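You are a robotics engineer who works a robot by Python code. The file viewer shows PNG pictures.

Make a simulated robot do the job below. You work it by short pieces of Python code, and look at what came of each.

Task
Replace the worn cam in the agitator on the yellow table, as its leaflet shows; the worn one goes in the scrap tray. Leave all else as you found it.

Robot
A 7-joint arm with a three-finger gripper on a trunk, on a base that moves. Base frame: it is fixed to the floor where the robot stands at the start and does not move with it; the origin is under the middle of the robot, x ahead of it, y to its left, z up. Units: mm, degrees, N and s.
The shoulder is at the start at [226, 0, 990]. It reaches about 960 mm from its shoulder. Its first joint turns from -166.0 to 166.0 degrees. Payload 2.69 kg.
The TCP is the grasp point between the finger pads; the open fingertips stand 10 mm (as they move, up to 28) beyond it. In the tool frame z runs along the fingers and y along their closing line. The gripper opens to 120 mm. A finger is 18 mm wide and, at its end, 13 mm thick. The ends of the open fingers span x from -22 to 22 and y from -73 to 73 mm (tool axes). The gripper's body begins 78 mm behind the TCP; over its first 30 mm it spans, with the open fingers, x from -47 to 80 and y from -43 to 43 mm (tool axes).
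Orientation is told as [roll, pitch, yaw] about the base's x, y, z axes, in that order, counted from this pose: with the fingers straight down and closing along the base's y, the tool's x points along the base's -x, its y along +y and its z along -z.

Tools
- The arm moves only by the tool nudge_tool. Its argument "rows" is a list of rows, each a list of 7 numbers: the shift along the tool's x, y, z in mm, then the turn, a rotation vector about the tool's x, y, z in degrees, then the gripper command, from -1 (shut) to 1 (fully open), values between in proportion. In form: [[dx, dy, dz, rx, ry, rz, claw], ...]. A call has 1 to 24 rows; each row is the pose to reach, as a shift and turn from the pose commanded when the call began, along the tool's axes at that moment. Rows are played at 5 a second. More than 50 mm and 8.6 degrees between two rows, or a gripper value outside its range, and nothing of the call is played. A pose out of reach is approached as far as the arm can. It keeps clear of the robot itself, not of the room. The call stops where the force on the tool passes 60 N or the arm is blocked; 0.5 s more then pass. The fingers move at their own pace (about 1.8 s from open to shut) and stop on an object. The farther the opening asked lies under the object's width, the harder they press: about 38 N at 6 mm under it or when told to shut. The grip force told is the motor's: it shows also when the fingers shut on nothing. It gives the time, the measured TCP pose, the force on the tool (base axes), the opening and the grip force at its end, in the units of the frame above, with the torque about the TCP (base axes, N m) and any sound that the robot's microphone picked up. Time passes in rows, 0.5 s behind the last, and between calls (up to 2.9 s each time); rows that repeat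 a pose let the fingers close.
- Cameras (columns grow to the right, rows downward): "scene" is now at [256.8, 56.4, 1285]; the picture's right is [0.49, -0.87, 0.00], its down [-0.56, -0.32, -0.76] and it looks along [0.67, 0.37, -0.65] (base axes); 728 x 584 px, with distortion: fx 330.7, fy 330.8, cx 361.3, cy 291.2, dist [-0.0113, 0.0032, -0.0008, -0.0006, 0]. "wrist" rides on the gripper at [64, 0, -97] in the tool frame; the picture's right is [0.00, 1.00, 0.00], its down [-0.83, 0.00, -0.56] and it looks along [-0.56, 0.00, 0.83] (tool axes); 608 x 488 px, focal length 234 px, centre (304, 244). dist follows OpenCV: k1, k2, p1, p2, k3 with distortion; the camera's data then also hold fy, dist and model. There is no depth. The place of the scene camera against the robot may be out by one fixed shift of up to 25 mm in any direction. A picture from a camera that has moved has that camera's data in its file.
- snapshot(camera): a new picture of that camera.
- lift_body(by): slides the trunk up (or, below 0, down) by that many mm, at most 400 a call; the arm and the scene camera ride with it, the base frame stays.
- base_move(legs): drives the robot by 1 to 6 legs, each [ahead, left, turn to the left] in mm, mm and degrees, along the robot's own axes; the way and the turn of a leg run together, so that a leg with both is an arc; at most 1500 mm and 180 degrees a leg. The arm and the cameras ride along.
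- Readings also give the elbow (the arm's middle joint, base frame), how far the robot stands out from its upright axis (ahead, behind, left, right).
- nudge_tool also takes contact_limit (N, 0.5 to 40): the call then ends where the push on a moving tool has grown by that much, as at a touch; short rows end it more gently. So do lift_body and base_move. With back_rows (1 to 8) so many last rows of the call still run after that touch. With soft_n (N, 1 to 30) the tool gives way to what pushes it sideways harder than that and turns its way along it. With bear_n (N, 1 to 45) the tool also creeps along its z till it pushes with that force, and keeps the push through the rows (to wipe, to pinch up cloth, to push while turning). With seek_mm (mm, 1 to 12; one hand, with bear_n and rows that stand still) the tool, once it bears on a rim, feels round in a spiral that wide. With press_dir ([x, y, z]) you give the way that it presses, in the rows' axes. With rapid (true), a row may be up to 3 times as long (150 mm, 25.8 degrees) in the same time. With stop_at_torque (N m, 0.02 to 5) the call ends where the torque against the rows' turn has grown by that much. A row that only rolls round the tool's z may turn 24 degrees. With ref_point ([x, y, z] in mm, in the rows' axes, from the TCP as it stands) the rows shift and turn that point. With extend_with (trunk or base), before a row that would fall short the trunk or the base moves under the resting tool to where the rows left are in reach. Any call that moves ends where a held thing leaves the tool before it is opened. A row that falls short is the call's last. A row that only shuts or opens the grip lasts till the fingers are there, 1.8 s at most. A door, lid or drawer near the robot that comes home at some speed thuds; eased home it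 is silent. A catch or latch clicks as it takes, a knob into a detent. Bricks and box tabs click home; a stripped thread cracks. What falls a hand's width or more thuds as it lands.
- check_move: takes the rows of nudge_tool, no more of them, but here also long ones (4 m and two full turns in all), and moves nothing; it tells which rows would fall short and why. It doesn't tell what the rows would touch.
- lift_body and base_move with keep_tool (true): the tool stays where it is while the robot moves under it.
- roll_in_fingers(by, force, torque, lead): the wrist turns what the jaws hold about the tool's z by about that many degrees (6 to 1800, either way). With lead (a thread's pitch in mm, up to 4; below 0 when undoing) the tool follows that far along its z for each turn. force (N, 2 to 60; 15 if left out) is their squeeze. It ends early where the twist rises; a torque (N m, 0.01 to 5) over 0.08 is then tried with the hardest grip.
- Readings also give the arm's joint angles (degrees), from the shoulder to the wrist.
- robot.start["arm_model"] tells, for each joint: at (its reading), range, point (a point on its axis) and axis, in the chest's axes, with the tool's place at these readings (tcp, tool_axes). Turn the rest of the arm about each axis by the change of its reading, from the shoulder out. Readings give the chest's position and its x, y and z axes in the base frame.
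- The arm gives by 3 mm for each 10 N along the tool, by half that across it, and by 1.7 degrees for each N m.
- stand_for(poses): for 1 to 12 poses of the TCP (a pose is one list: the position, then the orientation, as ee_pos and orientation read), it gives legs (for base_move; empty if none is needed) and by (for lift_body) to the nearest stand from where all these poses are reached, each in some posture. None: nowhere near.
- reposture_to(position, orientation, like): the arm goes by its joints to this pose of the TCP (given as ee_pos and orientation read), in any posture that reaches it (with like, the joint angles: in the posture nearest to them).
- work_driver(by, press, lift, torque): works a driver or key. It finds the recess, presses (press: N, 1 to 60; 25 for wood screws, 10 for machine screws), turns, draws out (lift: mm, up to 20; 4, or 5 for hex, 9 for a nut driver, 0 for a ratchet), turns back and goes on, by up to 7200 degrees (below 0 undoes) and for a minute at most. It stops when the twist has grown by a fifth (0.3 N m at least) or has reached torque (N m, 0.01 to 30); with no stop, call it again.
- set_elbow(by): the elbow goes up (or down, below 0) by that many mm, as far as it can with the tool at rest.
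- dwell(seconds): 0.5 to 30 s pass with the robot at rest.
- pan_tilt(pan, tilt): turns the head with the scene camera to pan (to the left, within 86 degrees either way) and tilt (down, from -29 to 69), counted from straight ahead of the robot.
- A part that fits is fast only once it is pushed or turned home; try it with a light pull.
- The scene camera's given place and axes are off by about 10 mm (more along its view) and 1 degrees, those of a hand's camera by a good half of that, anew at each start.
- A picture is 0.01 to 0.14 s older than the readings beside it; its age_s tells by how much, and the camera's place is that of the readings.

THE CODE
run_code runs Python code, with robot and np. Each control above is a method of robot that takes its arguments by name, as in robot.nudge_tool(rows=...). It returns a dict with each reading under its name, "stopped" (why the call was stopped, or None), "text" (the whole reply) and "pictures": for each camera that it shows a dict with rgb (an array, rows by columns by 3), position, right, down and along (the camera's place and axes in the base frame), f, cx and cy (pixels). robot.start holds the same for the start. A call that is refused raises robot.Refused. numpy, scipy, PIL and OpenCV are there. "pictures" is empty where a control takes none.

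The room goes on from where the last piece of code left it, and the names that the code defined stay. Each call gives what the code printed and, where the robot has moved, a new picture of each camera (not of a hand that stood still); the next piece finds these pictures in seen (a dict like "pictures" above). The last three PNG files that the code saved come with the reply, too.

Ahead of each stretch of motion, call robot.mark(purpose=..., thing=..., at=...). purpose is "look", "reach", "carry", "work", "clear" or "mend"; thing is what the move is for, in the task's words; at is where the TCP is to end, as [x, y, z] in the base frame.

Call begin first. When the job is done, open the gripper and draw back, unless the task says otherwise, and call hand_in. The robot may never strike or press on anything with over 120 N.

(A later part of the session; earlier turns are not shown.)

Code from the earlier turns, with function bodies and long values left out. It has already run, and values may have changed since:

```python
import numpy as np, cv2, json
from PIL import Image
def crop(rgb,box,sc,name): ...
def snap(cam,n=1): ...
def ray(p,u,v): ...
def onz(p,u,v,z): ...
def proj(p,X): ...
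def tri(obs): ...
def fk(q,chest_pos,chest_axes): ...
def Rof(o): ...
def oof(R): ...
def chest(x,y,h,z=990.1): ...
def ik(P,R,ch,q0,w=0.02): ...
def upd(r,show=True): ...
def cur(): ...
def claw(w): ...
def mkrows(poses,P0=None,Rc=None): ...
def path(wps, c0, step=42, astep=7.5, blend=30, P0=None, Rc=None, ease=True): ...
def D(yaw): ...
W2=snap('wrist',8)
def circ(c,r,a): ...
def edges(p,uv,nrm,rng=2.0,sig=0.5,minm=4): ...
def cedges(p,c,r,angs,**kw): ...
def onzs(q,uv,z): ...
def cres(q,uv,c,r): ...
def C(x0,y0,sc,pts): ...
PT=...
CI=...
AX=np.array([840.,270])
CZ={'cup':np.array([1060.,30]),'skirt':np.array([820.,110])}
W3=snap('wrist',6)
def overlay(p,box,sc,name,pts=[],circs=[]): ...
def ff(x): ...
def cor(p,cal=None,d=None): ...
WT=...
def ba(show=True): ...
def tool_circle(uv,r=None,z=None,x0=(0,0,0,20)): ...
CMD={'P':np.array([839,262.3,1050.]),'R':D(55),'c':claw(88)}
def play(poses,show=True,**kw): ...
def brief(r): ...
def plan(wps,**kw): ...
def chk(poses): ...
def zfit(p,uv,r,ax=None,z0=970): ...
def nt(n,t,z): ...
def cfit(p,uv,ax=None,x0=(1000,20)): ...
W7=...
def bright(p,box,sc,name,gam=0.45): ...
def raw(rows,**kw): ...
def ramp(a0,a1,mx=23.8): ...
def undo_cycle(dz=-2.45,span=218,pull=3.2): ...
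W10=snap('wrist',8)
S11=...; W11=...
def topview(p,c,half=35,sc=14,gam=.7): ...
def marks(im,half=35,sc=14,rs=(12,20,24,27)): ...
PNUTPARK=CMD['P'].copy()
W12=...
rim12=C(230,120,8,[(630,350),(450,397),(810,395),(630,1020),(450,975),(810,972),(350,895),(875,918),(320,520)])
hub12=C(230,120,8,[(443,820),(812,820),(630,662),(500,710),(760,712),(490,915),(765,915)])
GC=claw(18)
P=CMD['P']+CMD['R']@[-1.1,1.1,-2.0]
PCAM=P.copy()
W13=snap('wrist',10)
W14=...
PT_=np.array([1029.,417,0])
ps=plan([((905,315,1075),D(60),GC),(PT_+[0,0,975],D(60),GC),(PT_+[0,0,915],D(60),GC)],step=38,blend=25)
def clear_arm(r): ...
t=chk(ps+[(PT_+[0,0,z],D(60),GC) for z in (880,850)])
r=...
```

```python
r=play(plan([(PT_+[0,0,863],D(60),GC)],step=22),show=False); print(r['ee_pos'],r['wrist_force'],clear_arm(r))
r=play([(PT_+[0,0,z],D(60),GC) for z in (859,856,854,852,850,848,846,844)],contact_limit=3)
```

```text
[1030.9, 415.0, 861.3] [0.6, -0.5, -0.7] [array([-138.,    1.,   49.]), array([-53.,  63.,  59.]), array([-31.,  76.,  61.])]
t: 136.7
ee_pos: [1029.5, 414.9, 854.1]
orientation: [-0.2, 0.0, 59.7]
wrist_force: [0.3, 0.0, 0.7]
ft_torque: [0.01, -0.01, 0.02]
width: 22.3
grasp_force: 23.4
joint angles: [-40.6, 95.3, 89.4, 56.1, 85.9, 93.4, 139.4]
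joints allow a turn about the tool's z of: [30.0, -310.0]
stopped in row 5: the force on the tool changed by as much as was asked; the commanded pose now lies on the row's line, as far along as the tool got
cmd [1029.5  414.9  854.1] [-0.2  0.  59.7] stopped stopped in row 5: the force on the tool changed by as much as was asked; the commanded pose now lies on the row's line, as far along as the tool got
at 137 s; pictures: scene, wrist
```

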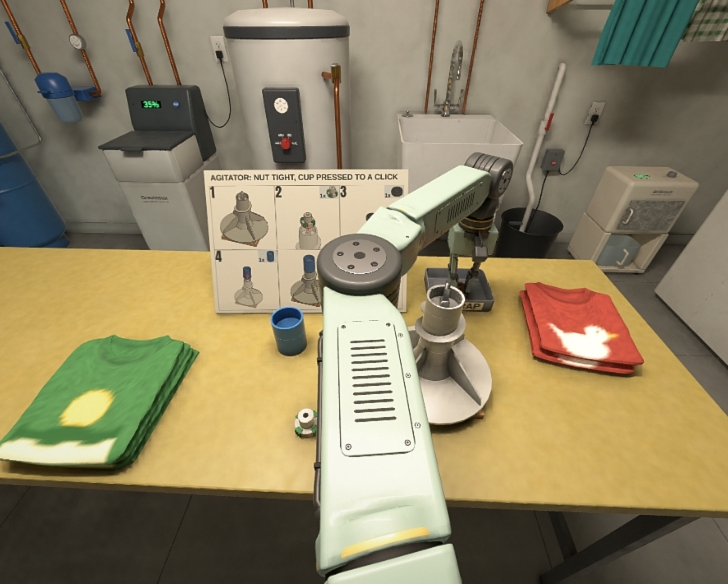

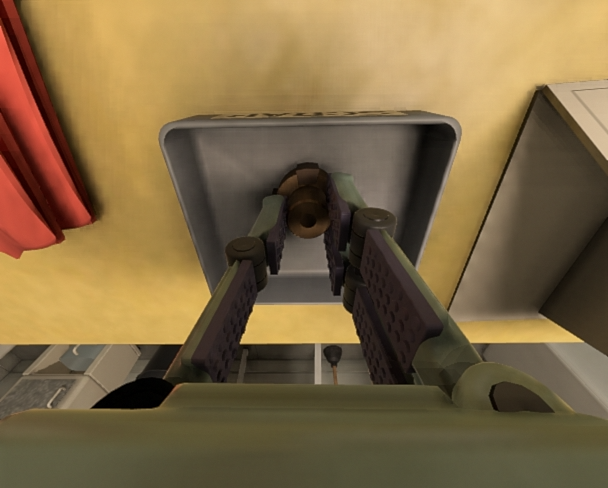

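```python
PT['cam']+= [(W12,475+714/12,0+270/12),(W10,130+346/16,165+502/16)]
X=ba(False); NC=X['cam']; print(NC)
ims=[marks(topview(W,[NC[0],NC[1],815.5],half=30,sc=12),half=30,sc=12,rs=(12,20,23)) for W in (W11,W12,W10)]
W2_=marks(topview(W2,[NC[0],NC[1],815.5],half=30,sc=12),half=30,sc=12,rs=(12,20,23))
Image.fromarray(np.vstack([np.hstack(ims[:2]),np.hstack([ims[2],W2_])])).save('a.png')
# inner corners of the dogs
pr=[(C(425,222,11,[(527,412)])[0],C(475,0,12,[(357,262)])[0]),(C(425,222,11,[(368,517)])[0],C(475,0,12,[(322,457)])[0])]
q=cor(W11)
for z in (814,816):
    for a,b in [((527,412),(368,517)),((768,372),(864,465)),((318,680),(420,745))]:
        Pa=onz(q,*C(425,222,11,[a])[0],z)-NC; Pb=onz(q,*C(425,222,11,[b])[0],z)-NC; m=(Pa+Pb)/2
        print(z,np.degrees(np.arctan2(m[1],m[0])).round(1),np.hypot(*m[:2]).round(1),np.degrees(np.arctan2(*(Pa-Pb)[1::-1])).round(1))
```

```text
[611.72742589 271.28541237 833.86823731]
814 25.6 13.3 -67.2
814 -64.1 13.4 22.7
814 114.0 13.7 27.3
816 24.4 15.6 -67.2
816 -53.3 13.8 22.7
816 102.9 13.5 27.3
at 137 s; pictures: a.png
```

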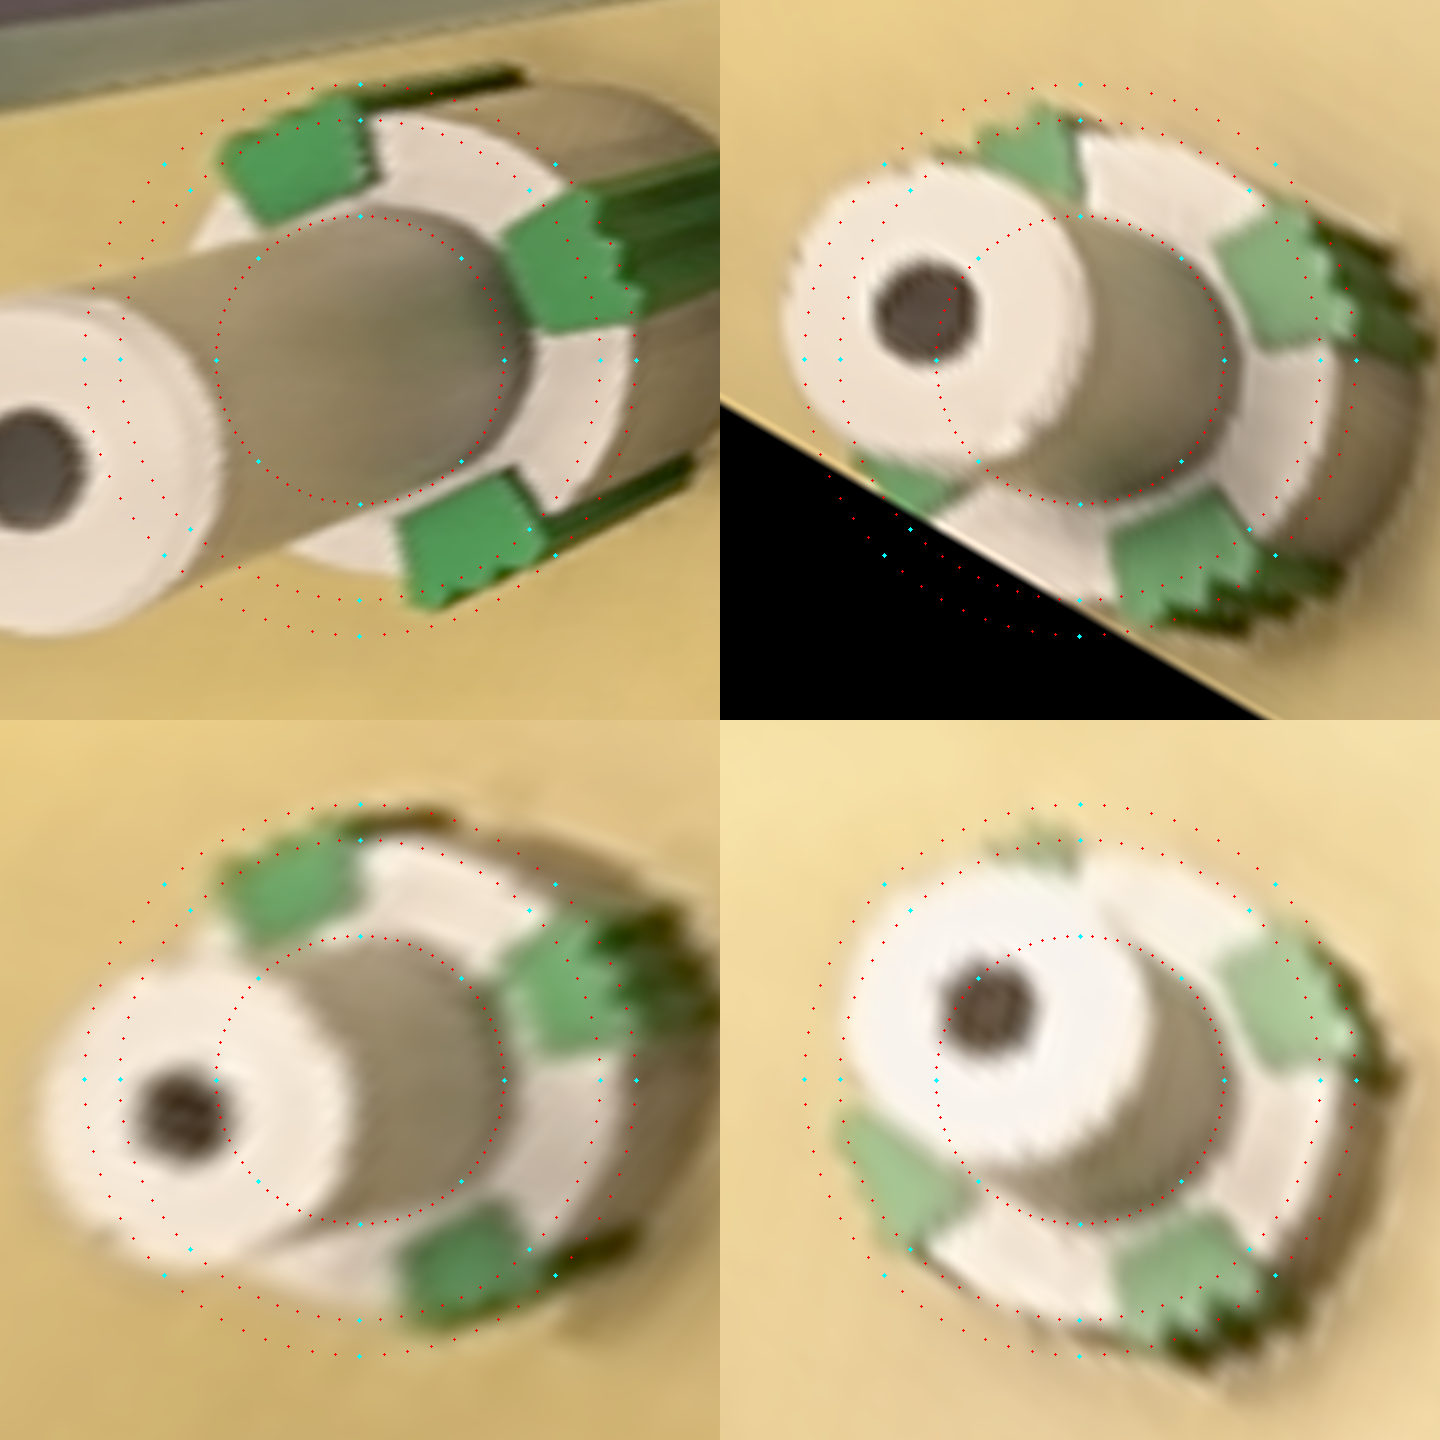

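```python
P0=CMD['P'].copy(); o=claw(42)
robot.mark(purpose='clear',thing='worn cam',at=(P0+[0,0,70]).tolist())
r=play([(P0,CMD['R'],o)],show=False)
N=np.array([611.5,271.5,0])
ps=plan([(P0+[0,0,95],D(60),o),((905,365,1062),D(72),o),((775,322,1062),D(88),o),(N+[0,0,930],D(113),o),(N+[0,0,851],D(115),o)],step=42,astep=8.2,blend=40)
print(np.array([p[0] for p in ps]).round())
t=chk(ps)
if 'every row' in t:
    robot.mark(purpose='reach',thing='new cam',at=(N+[0,0,851]).tolist())
    r=play(ps); print(r['elbow'])
    S16=snap('scene',6); W16=snap('wrist',10); S16['k']='s';W16['k']='w'
    crop(S16['rgb'],(400,230,500,350),9,'a.png')
    bright(W16,(230,120,390,280),8,'b.png',.7)
```

```text
[[1030.  415.  870.]
 [1030.  415.  903.]
 [1024.  413.  941.]
 [1004.  405.  972.]
 [ 975.  393.  998.]
 [ 946.  382. 1025.]
 [ 916.  370. 1049.]
 [ 882.  358. 1061.]
 [ 844.  345. 1062.]
 [ 805.  332. 1062.]
 [ 769.  320. 1053.]
 [ 737.  310. 1031.]
 [ 706.  301. 1006.]
 [ 675.  291.  982.]
 [ 644.  282.  957.]
 [ 620.  274.  928.]
 [ 612.  272.  892.]
 [ 612.  272.  863.]
 [ 612.  272.  851.]]
19 every row is in reach
t: 141.5
ee_pos: [612.1, 270.9, 851.9]
orientation: [0.2, 0.1, 115.3]
wrist_force: [-0.2, -0.4, -0.4]
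ft_torque: [-0.02, 0.01, -0.01]
width: 41.7
grasp_force: 0.0
joint angles: [-116.8, 97.6, 83.0, 133.3, 79.7, 90.0, 82.5]
joints allow a turn about the tool's z of: [90.0, -140.0]
cmd [611.5 271.5 851. ] [  0.   0. 115.] stopped None

[280.5, 129.4, 1080.6]
at 142 s; pictures: scene, wrist, a.png, b.png
```

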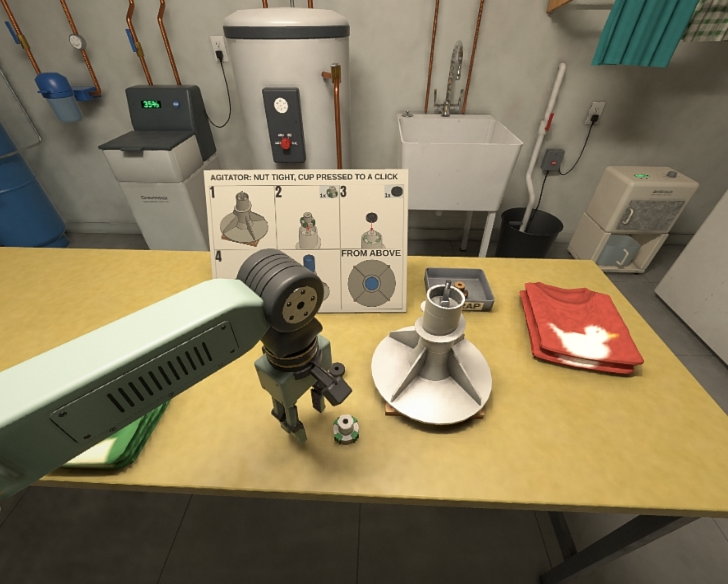

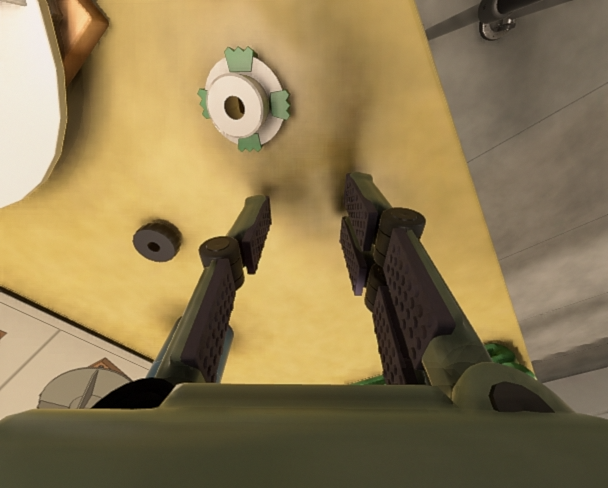

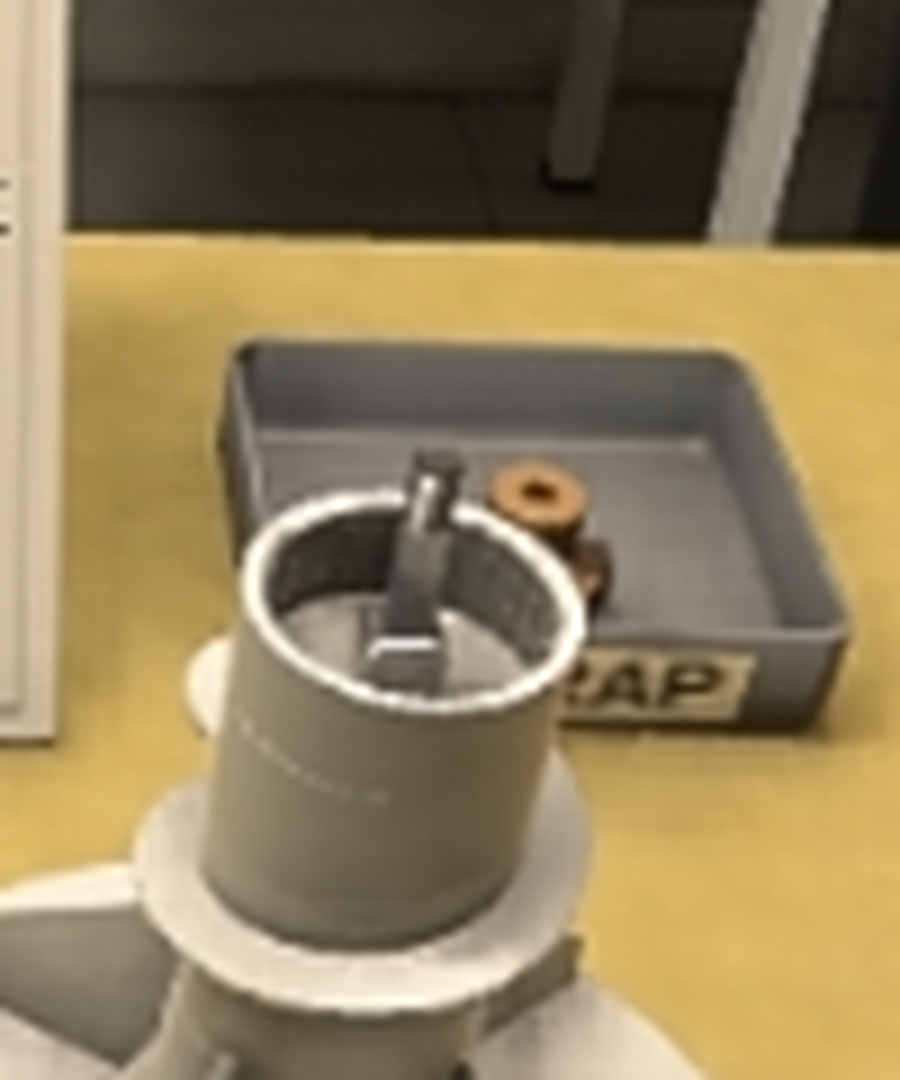

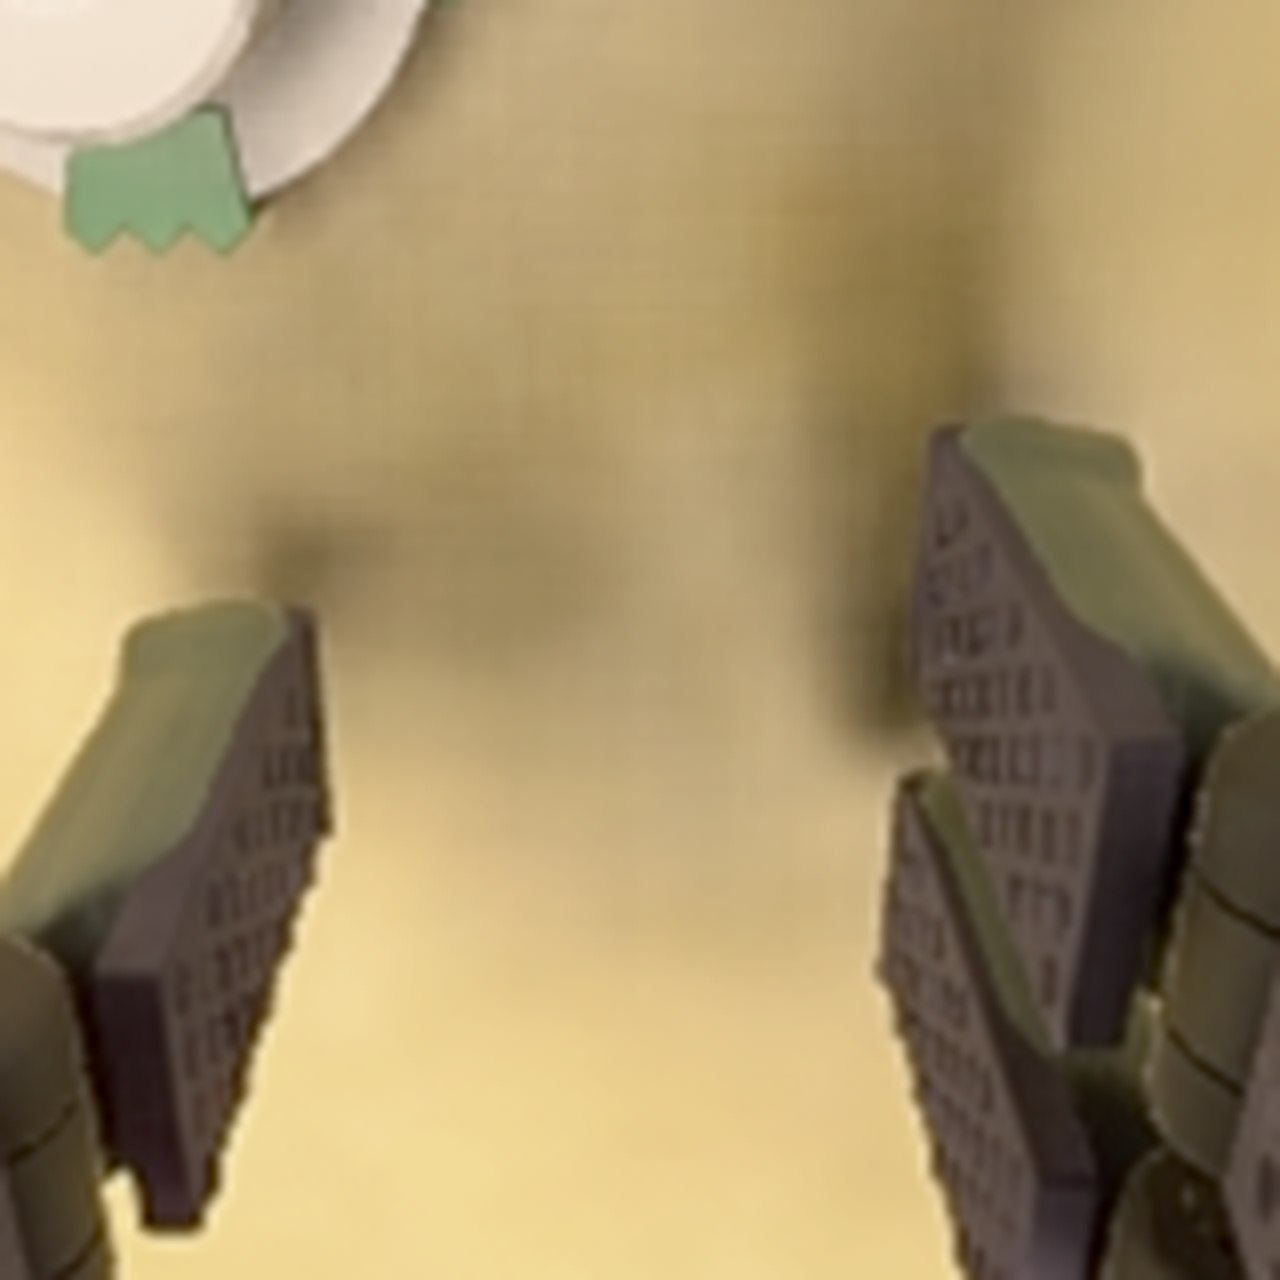

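```python
print(r['text'])
Wb=snap('wrist',10); Wb['k']='w'; Sb=snap('scene',6); Sb['k']='s'
print('change between stills',np.abs(Wb['rgb'].astype(int)-W16['rgb']).max())
crop(Wb['rgb'],(185,35,305,160),10,'a.png')
crop(Wb['rgb'],(120,205,195,275),12,'b.png')
d=np.abs(Sb['rgb'].astype(int)-S11['rgb']).sum(2); Image.fromarray(np.hstack([Sb['rgb'],np.repeat(np.clip(d*2,0,255).astype(np.uint8)[...,None],3,2)])).save('c.png')
q=cor(Wb); print('cam',onz(q,234.5,107.5,833.9).round(1),'nut',onz(q,153.5,246.5,812).round(1),PNUTPARK)
```

```text
t: 141.5
ee_pos: [612.1, 270.9, 851.9]
orientation: [0.2, 0.1, 115.3]
wrist_force: [-0.2, -0.4, -0.4]
ft_torque: [-0.02, 0.01, -0.01]
width: 41.7
grasp_force: 0.0
joint angles: [-116.8, 97.6, 83.0, 133.3, 79.7, 90.0, 82.5]
elbow: [280.5, 129.4, 1080.6]
joints allow a turn about the tool's z of: [90.0, -140.0]
trunk travel left (down, up): [-608.0, 5.0]
robot x, y, heading: [393.1, -202.1, 34.8]
stands out: [497.0, 306.0, 399.0, 306.0]
chest position: [496.5, -129.8, 1031.4]
chest axes: [[0.8213, 0.5705, 0.0], [-0.5705, 0.8213, 0.0], [0.0, 0.0, 1.0]]
head pan, tilt: [29.2, 40.2]
change between stills 3
cam [662.6 236.2 833.9] nut [695.2 348.2 812. ] [694.5 348.  829.6]
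at 142 s; pictures: a.png, b.png, c.png
```

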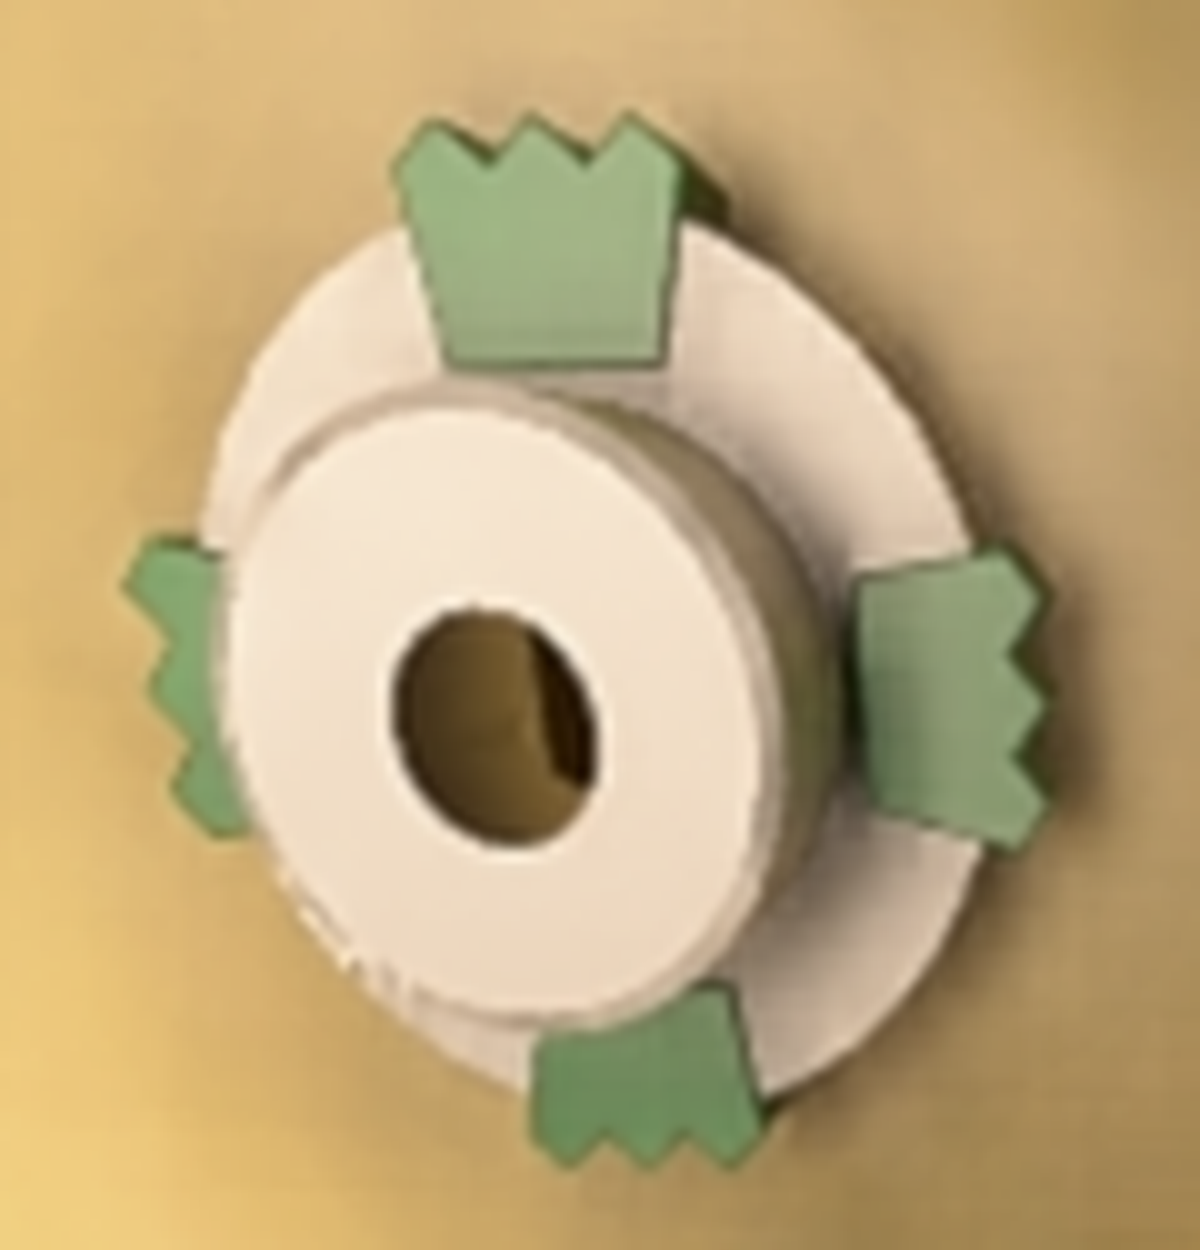

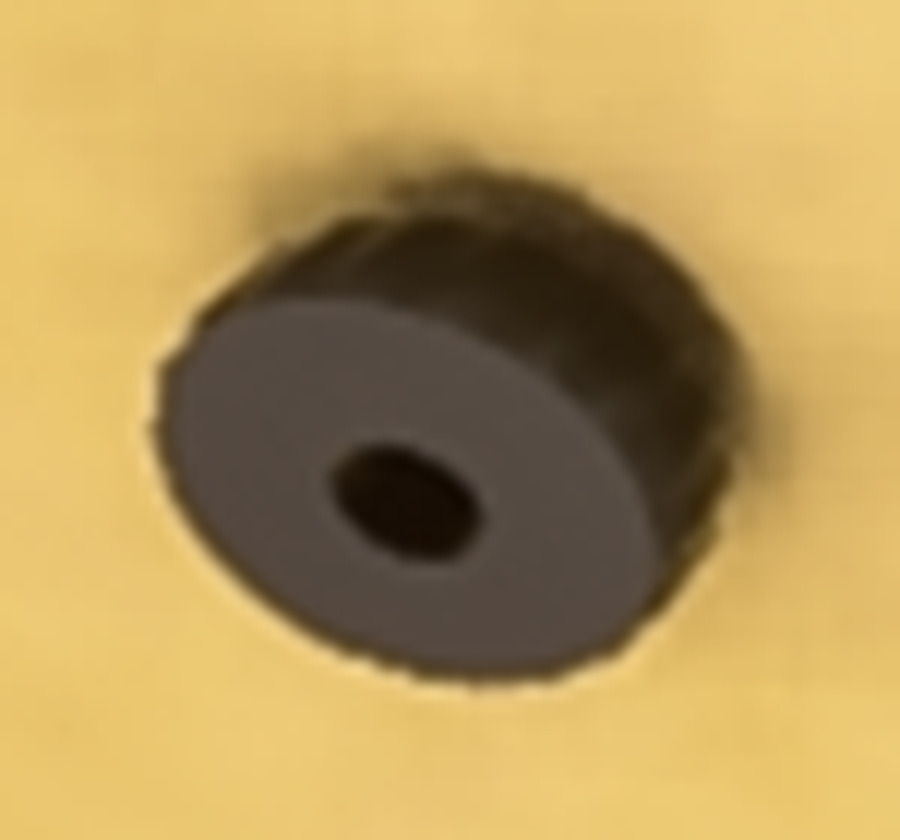

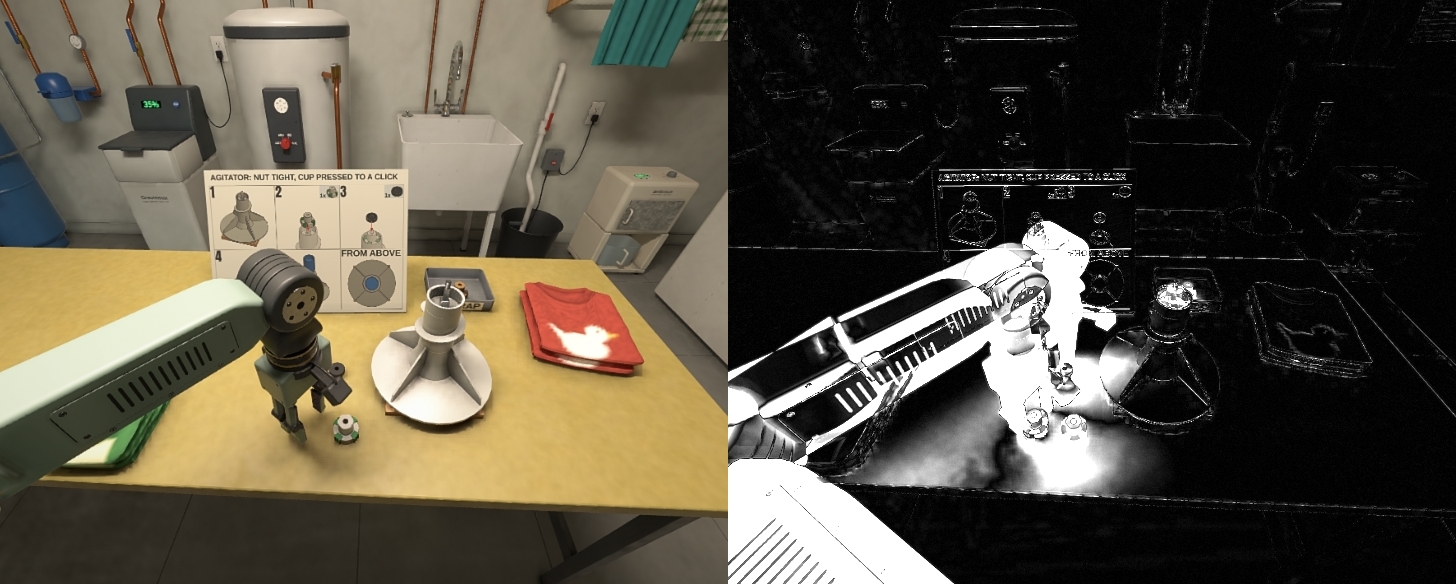

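```python
q=cor(WT)
tips=C(185,35,10,[(532,113),(1050,705),(648,1170),(148,685)])
Pt,_=onzs(q,tips,851.3-814.2); print(Pt.round(1))
ang=[np.degrees(np.arctan2(Pt[0,1]-Pt[2,1],Pt[0,0]-Pt[2,0])),np.degrees(np.arctan2(Pt[1,1]-Pt[3,1],Pt[1,0]-Pt[3,0]))-90]; print(ang,'tip radius',np.linalg.norm(Pt[0]-Pt[2])/2,np.linalg.norm(Pt[1]-Pt[3])/2)
h=onzs(q,C(185,35,10,[(495,727)]),851.3-833.9)[0][0]; print('hub top centre',h.round(1),'dog centre',Pt.mean(0).round(1))
print(tool_circle(C(185,35,10,[(214,650),(783,750),(455,377),(545,1032),(680,490),(330,945),(290,445),(735,960)]),r=12.05,x0=(50,-30,17,12)))
YN=115-np.mean(ang)
N=CMD['P']+CMD['R']@np.array([h[0],h[1],0]); print(N,YN)
o=claw(44)
ps=plan([(CMD['P']+[0,0,32],D(115),o),(N+[0,0,34],D(YN),o),(N+[0,0,-.3],D(YN),o)],step=22,blend=15)
print(np.array([p[0] for p in ps]).round())
t=chk(ps)
if 'every row' in t:
    robot.mark(purpose='mend',thing='new cam',at=N.tolist())
    r=play(ps)
    W17=snap('wrist',10); W17['k']='w'
    bright(W17,(230,120,390,280),8,'b.png',.7)
```

```text
[[ 75.2 -30.5  37.1]
 [ 52.7  -8.5  37.1]
 [ 30.8 -31.3  37.1]
 [ 53.6 -52.9  37.1]]
[np.float64(0.9304105488243606), np.float64(1.1004921167057944)] tip radius 22.173779685440838 22.196360741202845
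hub top centre [ 53.2 -30.9  17.4] dog centre [ 53.1 -30.8  37.1]
(array([ 53.06, -30.55,  17.41,  12.05]), np.float64(0.49))
[661.95749048 236.30473524 851.        ] 113.98454866723492
[[612. 272. 859.]
 [612. 271. 875.]
 [622. 264. 883.]
 [639. 252. 884.]
 [655. 241. 884.]
 [662. 236. 871.]
 [662. 236. 857.]
 [662. 236. 851.]]
8 every row is in reach
t: 143.6
ee_pos: [664.1, 235.6, 852.2]
orientation: [0.2, -0.2, 114.2]
wrist_force: [-0.8, 0.4, -0.2]
ft_torque: [0.0, -0.03, 0.03]
width: 43.4
grasp_force: 0.1
joint angles: [-109.5, 99.5, 82.8, 137.9, 78.5, 88.0, 71.8]
joints allow a turn about the tool's z of: [100.0, -110.0]
cmd [662.  236.3 850.7] [  0.   0. 114.] stopped None
at 144 s; pictures: scene, wrist, b.png
```

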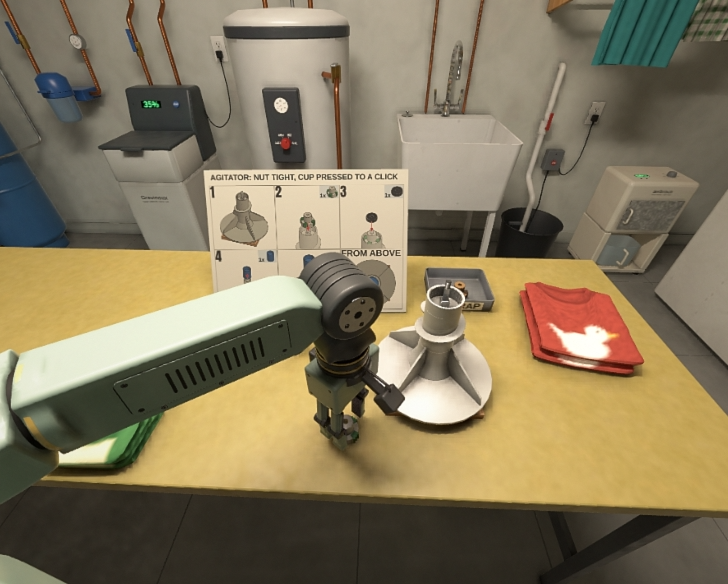

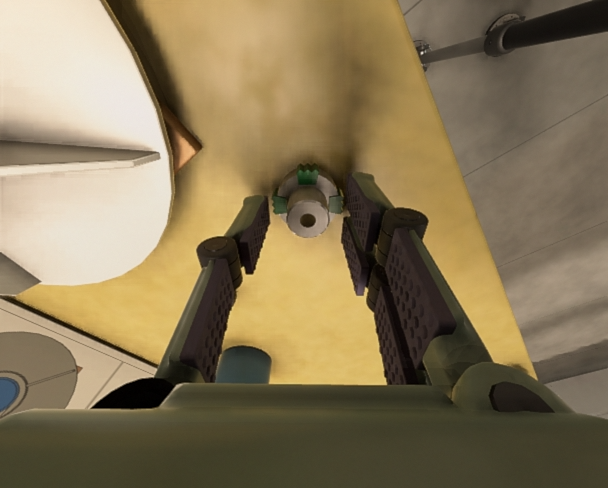

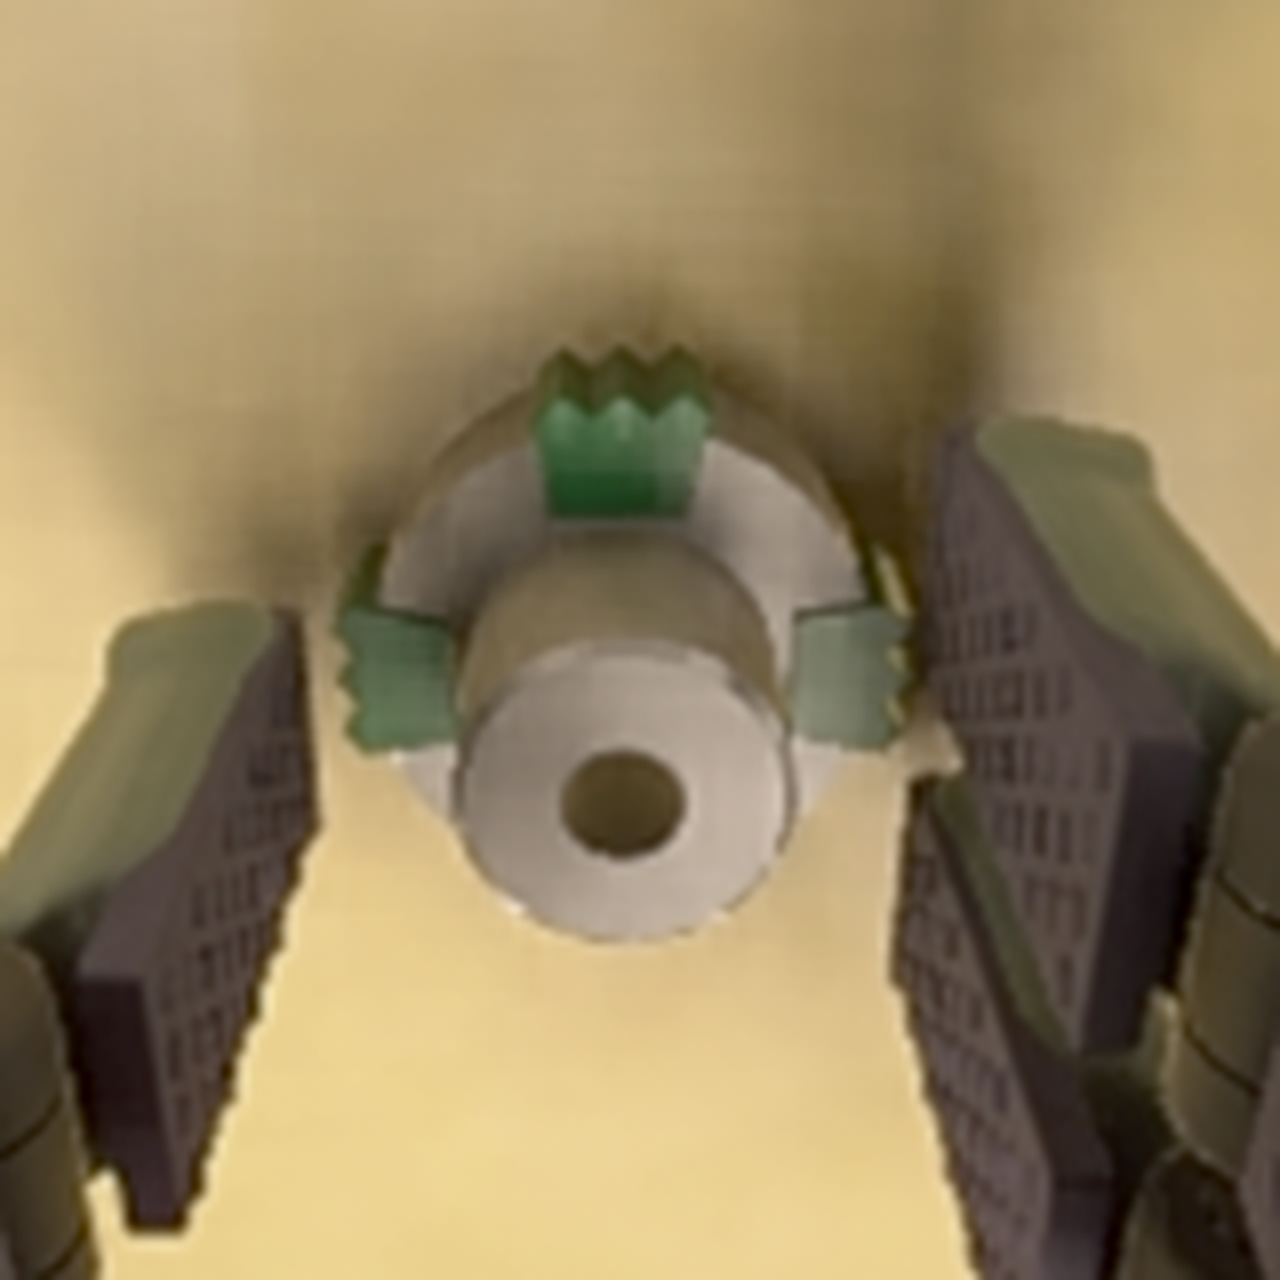

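```python
robot.mark(purpose='reach',thing='new cam',at=CMD['P'].tolist())
r=play([(CMD['P'],CMD['R'],GC)])
P0=CMD['P'].copy()
ps=plan([(P0+[0,0,90],D(107),GC),((758,252,1090),D(76),GC),((PCAM[0],PCAM[1],1090),D(61),GC),((PCAM[0],PCAM[1],1076),D(60),GC)],step=34,astep=7.5,blend=25)
print(np.array([p[0] for p in ps]).round())
t=chk(ps)
if 'every row' in t and abs(r['width']-23)<2:
    robot.mark(purpose='carry',thing='new cam',at=PCAM.tolist())
    r=play(ps)
    S18=snap('scene',10); W18=snap('wrist',10); S18['k']='s';W18['k']='w'
    crop(S18['rgb'],(400,210,500,340),9,'a.png')
    bright(W18,(230,120,390,280),8,'b.png',.55)
```

```text
t: 144.6
ee_pos: [663.7, 235.7, 852.3]
orientation: [0.1, -0.2, 114.2]
wrist_force: [0.2, 0.0, 0.1]
mean force: [-0.27, -0.14, -0.14]
ft_torque: [0.02, 0.01, -0.04]
width: 22.3
grasp_force: 24.8
joint angles: [-109.6, 99.5, 82.7, 137.9, 78.5, 88.0, 71.9]
joints allow a turn about the tool's z of: [100.0, -110.0]
cmd [662.  236.3 850.7] [  0.   0. 114.] stopped None

[[ 662.  236.  864.]
 [ 662.  236.  890.]
 [ 662.  236.  922.]
 [ 670.  238.  952.]
 [ 687.  240.  980.]
 [ 705.  243. 1007.]
 [ 722.  246. 1035.]
 [ 740.  249. 1062.]
 [ 760.  252. 1084.]
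 [ 789.  257. 1090.]
 [ 821.  263. 1090.]
 [ 839.  266. 1086.]
 [ 840.  266. 1076.]]
13 every row is in reach
t: 147.6
ee_pos: [841.6, 266.2, 1076.8]
orientation: [0.4, -0.1, 60.0]
wrist_force: [-0.3, -0.3, 0.1]
ft_torque: [0.02, 0.04, 0.04]
width: 22.3
grasp_force: 23.9
joint angles: [-72.8, 111.3, 64.0, 100.8, 62.6, 109.8, 117.0]
joints allow a turn about the tool's z of: [50.0, -30.0]
cmd [ 839.6  265.6 1076. ] [ 0.  0. 60.] stopped None
at 148 s; pictures: scene, wrist, a.png, b.png
```

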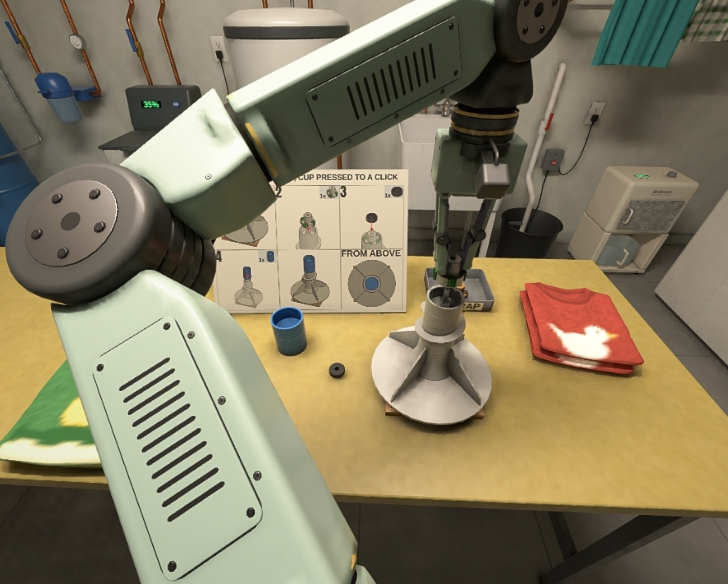

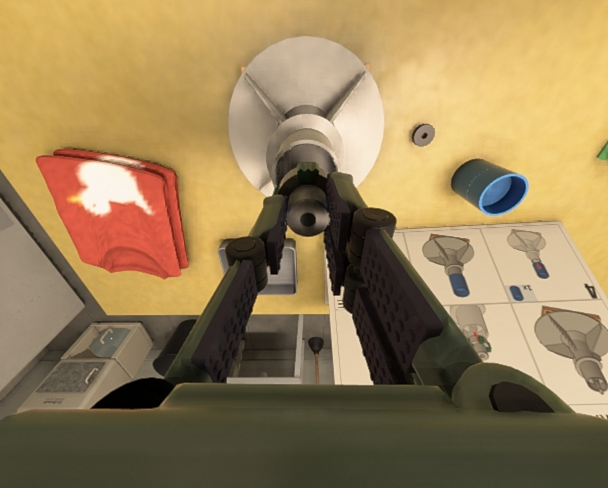

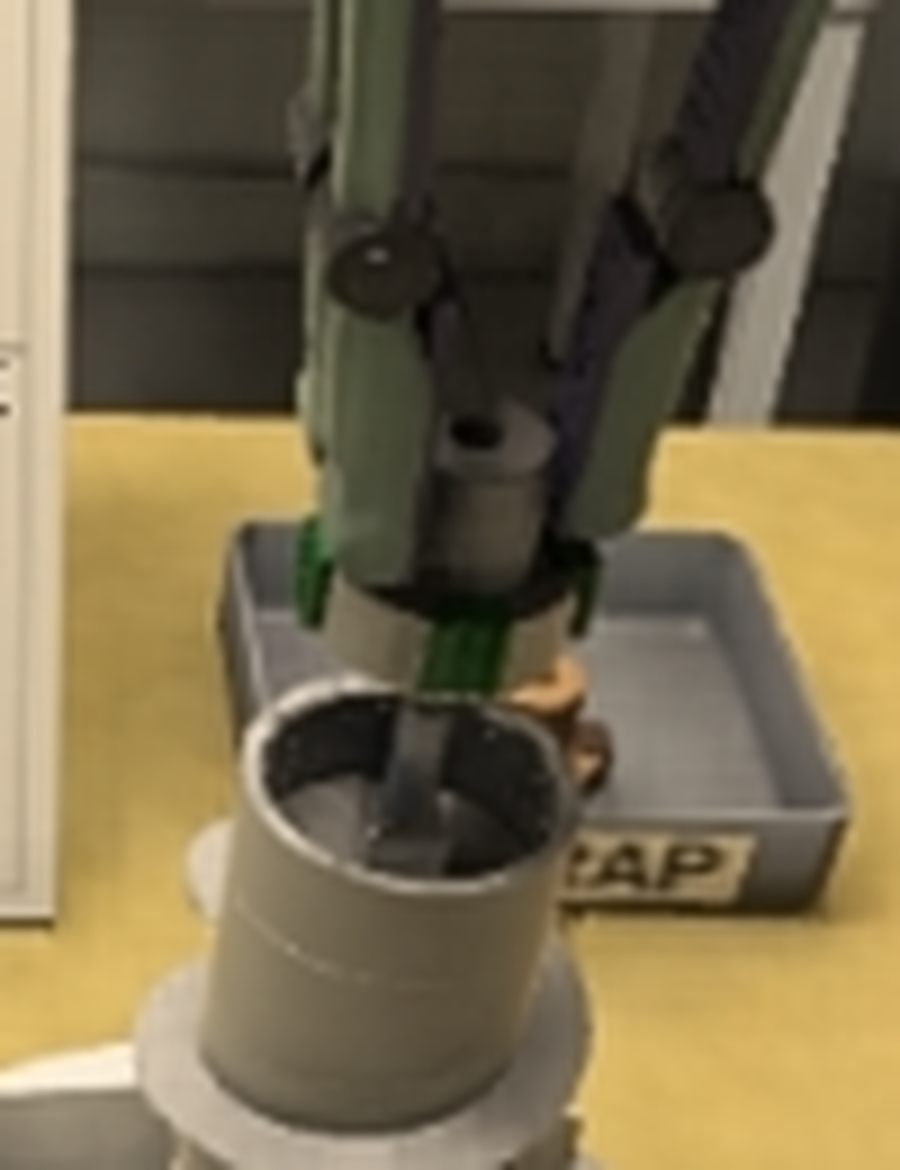

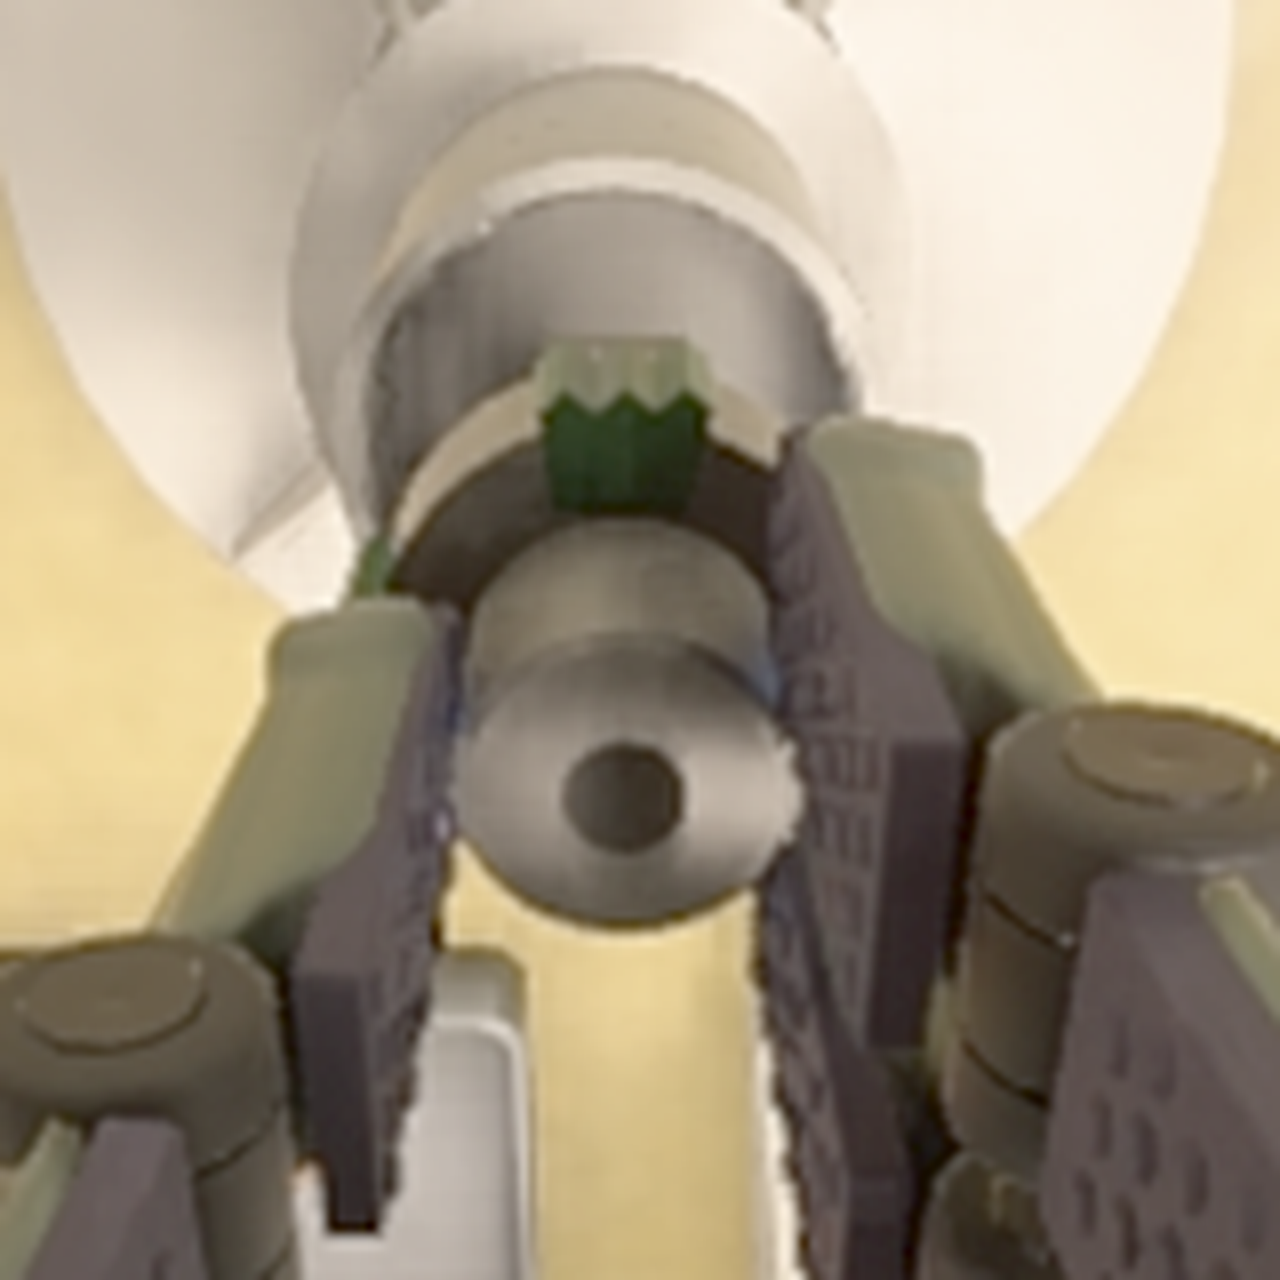

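```python
def tedges(W,c,r,angs,**kw):
    p=dict(WT); p['rgb']=W['rgb']; return cedges(p,c,r,angs,**kw)
def tfit(W,c,r,angs,n=3,zfix=None,**kw):
    c=np.array(c,float)
    for i in range(n):
        uv=tedges(W,c,r,angs,**kw); x,sd=tool_circle(uv,r=r,z=zfix,x0=(*c,r)); c=x[:3]
    return c,sd,len(uv)
for nm,W,zt in (('worn',W14,1082.5),('new',W18,1076)):
    print(nm,'skirt',tfit(W,[0,0,zt-826],104.7,np.arange(-120,121,6),rng=2.5,minm=8))
    print(nm,'rim in',tfit(W,[0,0,zt-992.4],23.3,np.arange(-85,86,5),rng=1.5,minm=5,zfix=zt-992.4))
    print(nm,'hole',tfit(W,[0,0.6,17],4.35,np.arange(0,360,15),rng=1.5,minm=4,zfix=17 if nm=='worn' else 17.5))
    print(nm,'hub',tfit(W,[0,0.6,17],12.05,np.r_[np.arange(130,231,8),np.arange(-50,51,8)],rng=1.5,minm=3))
print(tool_circle(C(230,120,8,[(615,155),(470,200),(765,205),(385,280),(845,290),(335,420)]),r=26.8,z=1076-992.4,x0=(0,0,84,27)))
print(tool_circle(C(230,120,8,[(622,150),(480,192),(765,195),(395,270),(845,280),(350,410)]),r=26.8,z=1082.5-992.4,x0=(0,0,90,27)))
```

```text
worn skirt (array([  0.37,   0.63, 256.27]), np.float64(0.2), 41)
worn rim in (array([1.96e+00, 6.00e-02, 9.01e+01]), np.float64(0.48), 33)
worn hole (array([-0.77,  0.75, 17.  ]), np.float64(0.1), 24)
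worn hub (array([ 0.14,  0.93, 16.56]), np.float64(0.27), 21)
new skirt (array([  0.81,  -0.96, 249.72]), np.float64(0.17), 41)
new rim in (array([ 2.21, -0.14, 83.6 ]), np.float64(0.25), 7)
new hole (array([-0.36,  0.75, 17.5 ]), np.float64(0.09), 24)
new hub (array([-1.15,  0.81, 20.38]), np.float64(0.15), 25)
(array([ 1.75, -0.25, 83.6 , 26.8 ]), np.float64(0.23))
(array([ 1.19,  0.33, 90.1 , 26.8 ]), np.float64(0.13))
at 148 s; pictures: none, as the robot has not moved
```

```python
PI=CMD['P']+CMD['R']@[0.2,-0.55,0]
zs=[1072,1067,1063,1060,1057,1054,1050,1046,1042,1038,1035,1032,1029,1026.5,1024.5,1022.5,1021]
r=play([(np.array([PI[0],PI[1],z]),D(60),GC) for z in zs],contact_limit=6)
S19=snap('scene',6); W19=snap('wrist',10); S19['k']='s';W19['k']='w'
crop(S19['rgb'],(400,210,500,340),9,'a.png')
bright(W19,(230,120,390,280),8,'b.png',.55)
```

```text
t: 149.6
ee_pos: [842.8, 264.9, 1057.3]
orientation: [0.3, 0.4, 60.1]
wrist_force: [-1.7, -1.9, -0.4]
ft_torque: [-0.13, 0.01, 0.04]
width: 22.3
grasp_force: 23.5
joint angles: [-73.2, 109.6, 65.2, 103.0, 63.8, 108.4, 116.2]
joints allow a turn about the tool's z of: [60.0, -40.0]
stopped in row 8: the force on the tool changed by as much as was asked; the commanded pose now lies on the row's line, as far along as the tool got
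cmd [ 842.8  264.9 1057.3] [ 0.3  0.4 60.1] stopped stopped in row 8: the force on the tool changed by as much as was asked; the commanded pose now lies on the row's line, as far along as the tool got
at 150 s; pictures: scene, wrist, a.png, b.png
```

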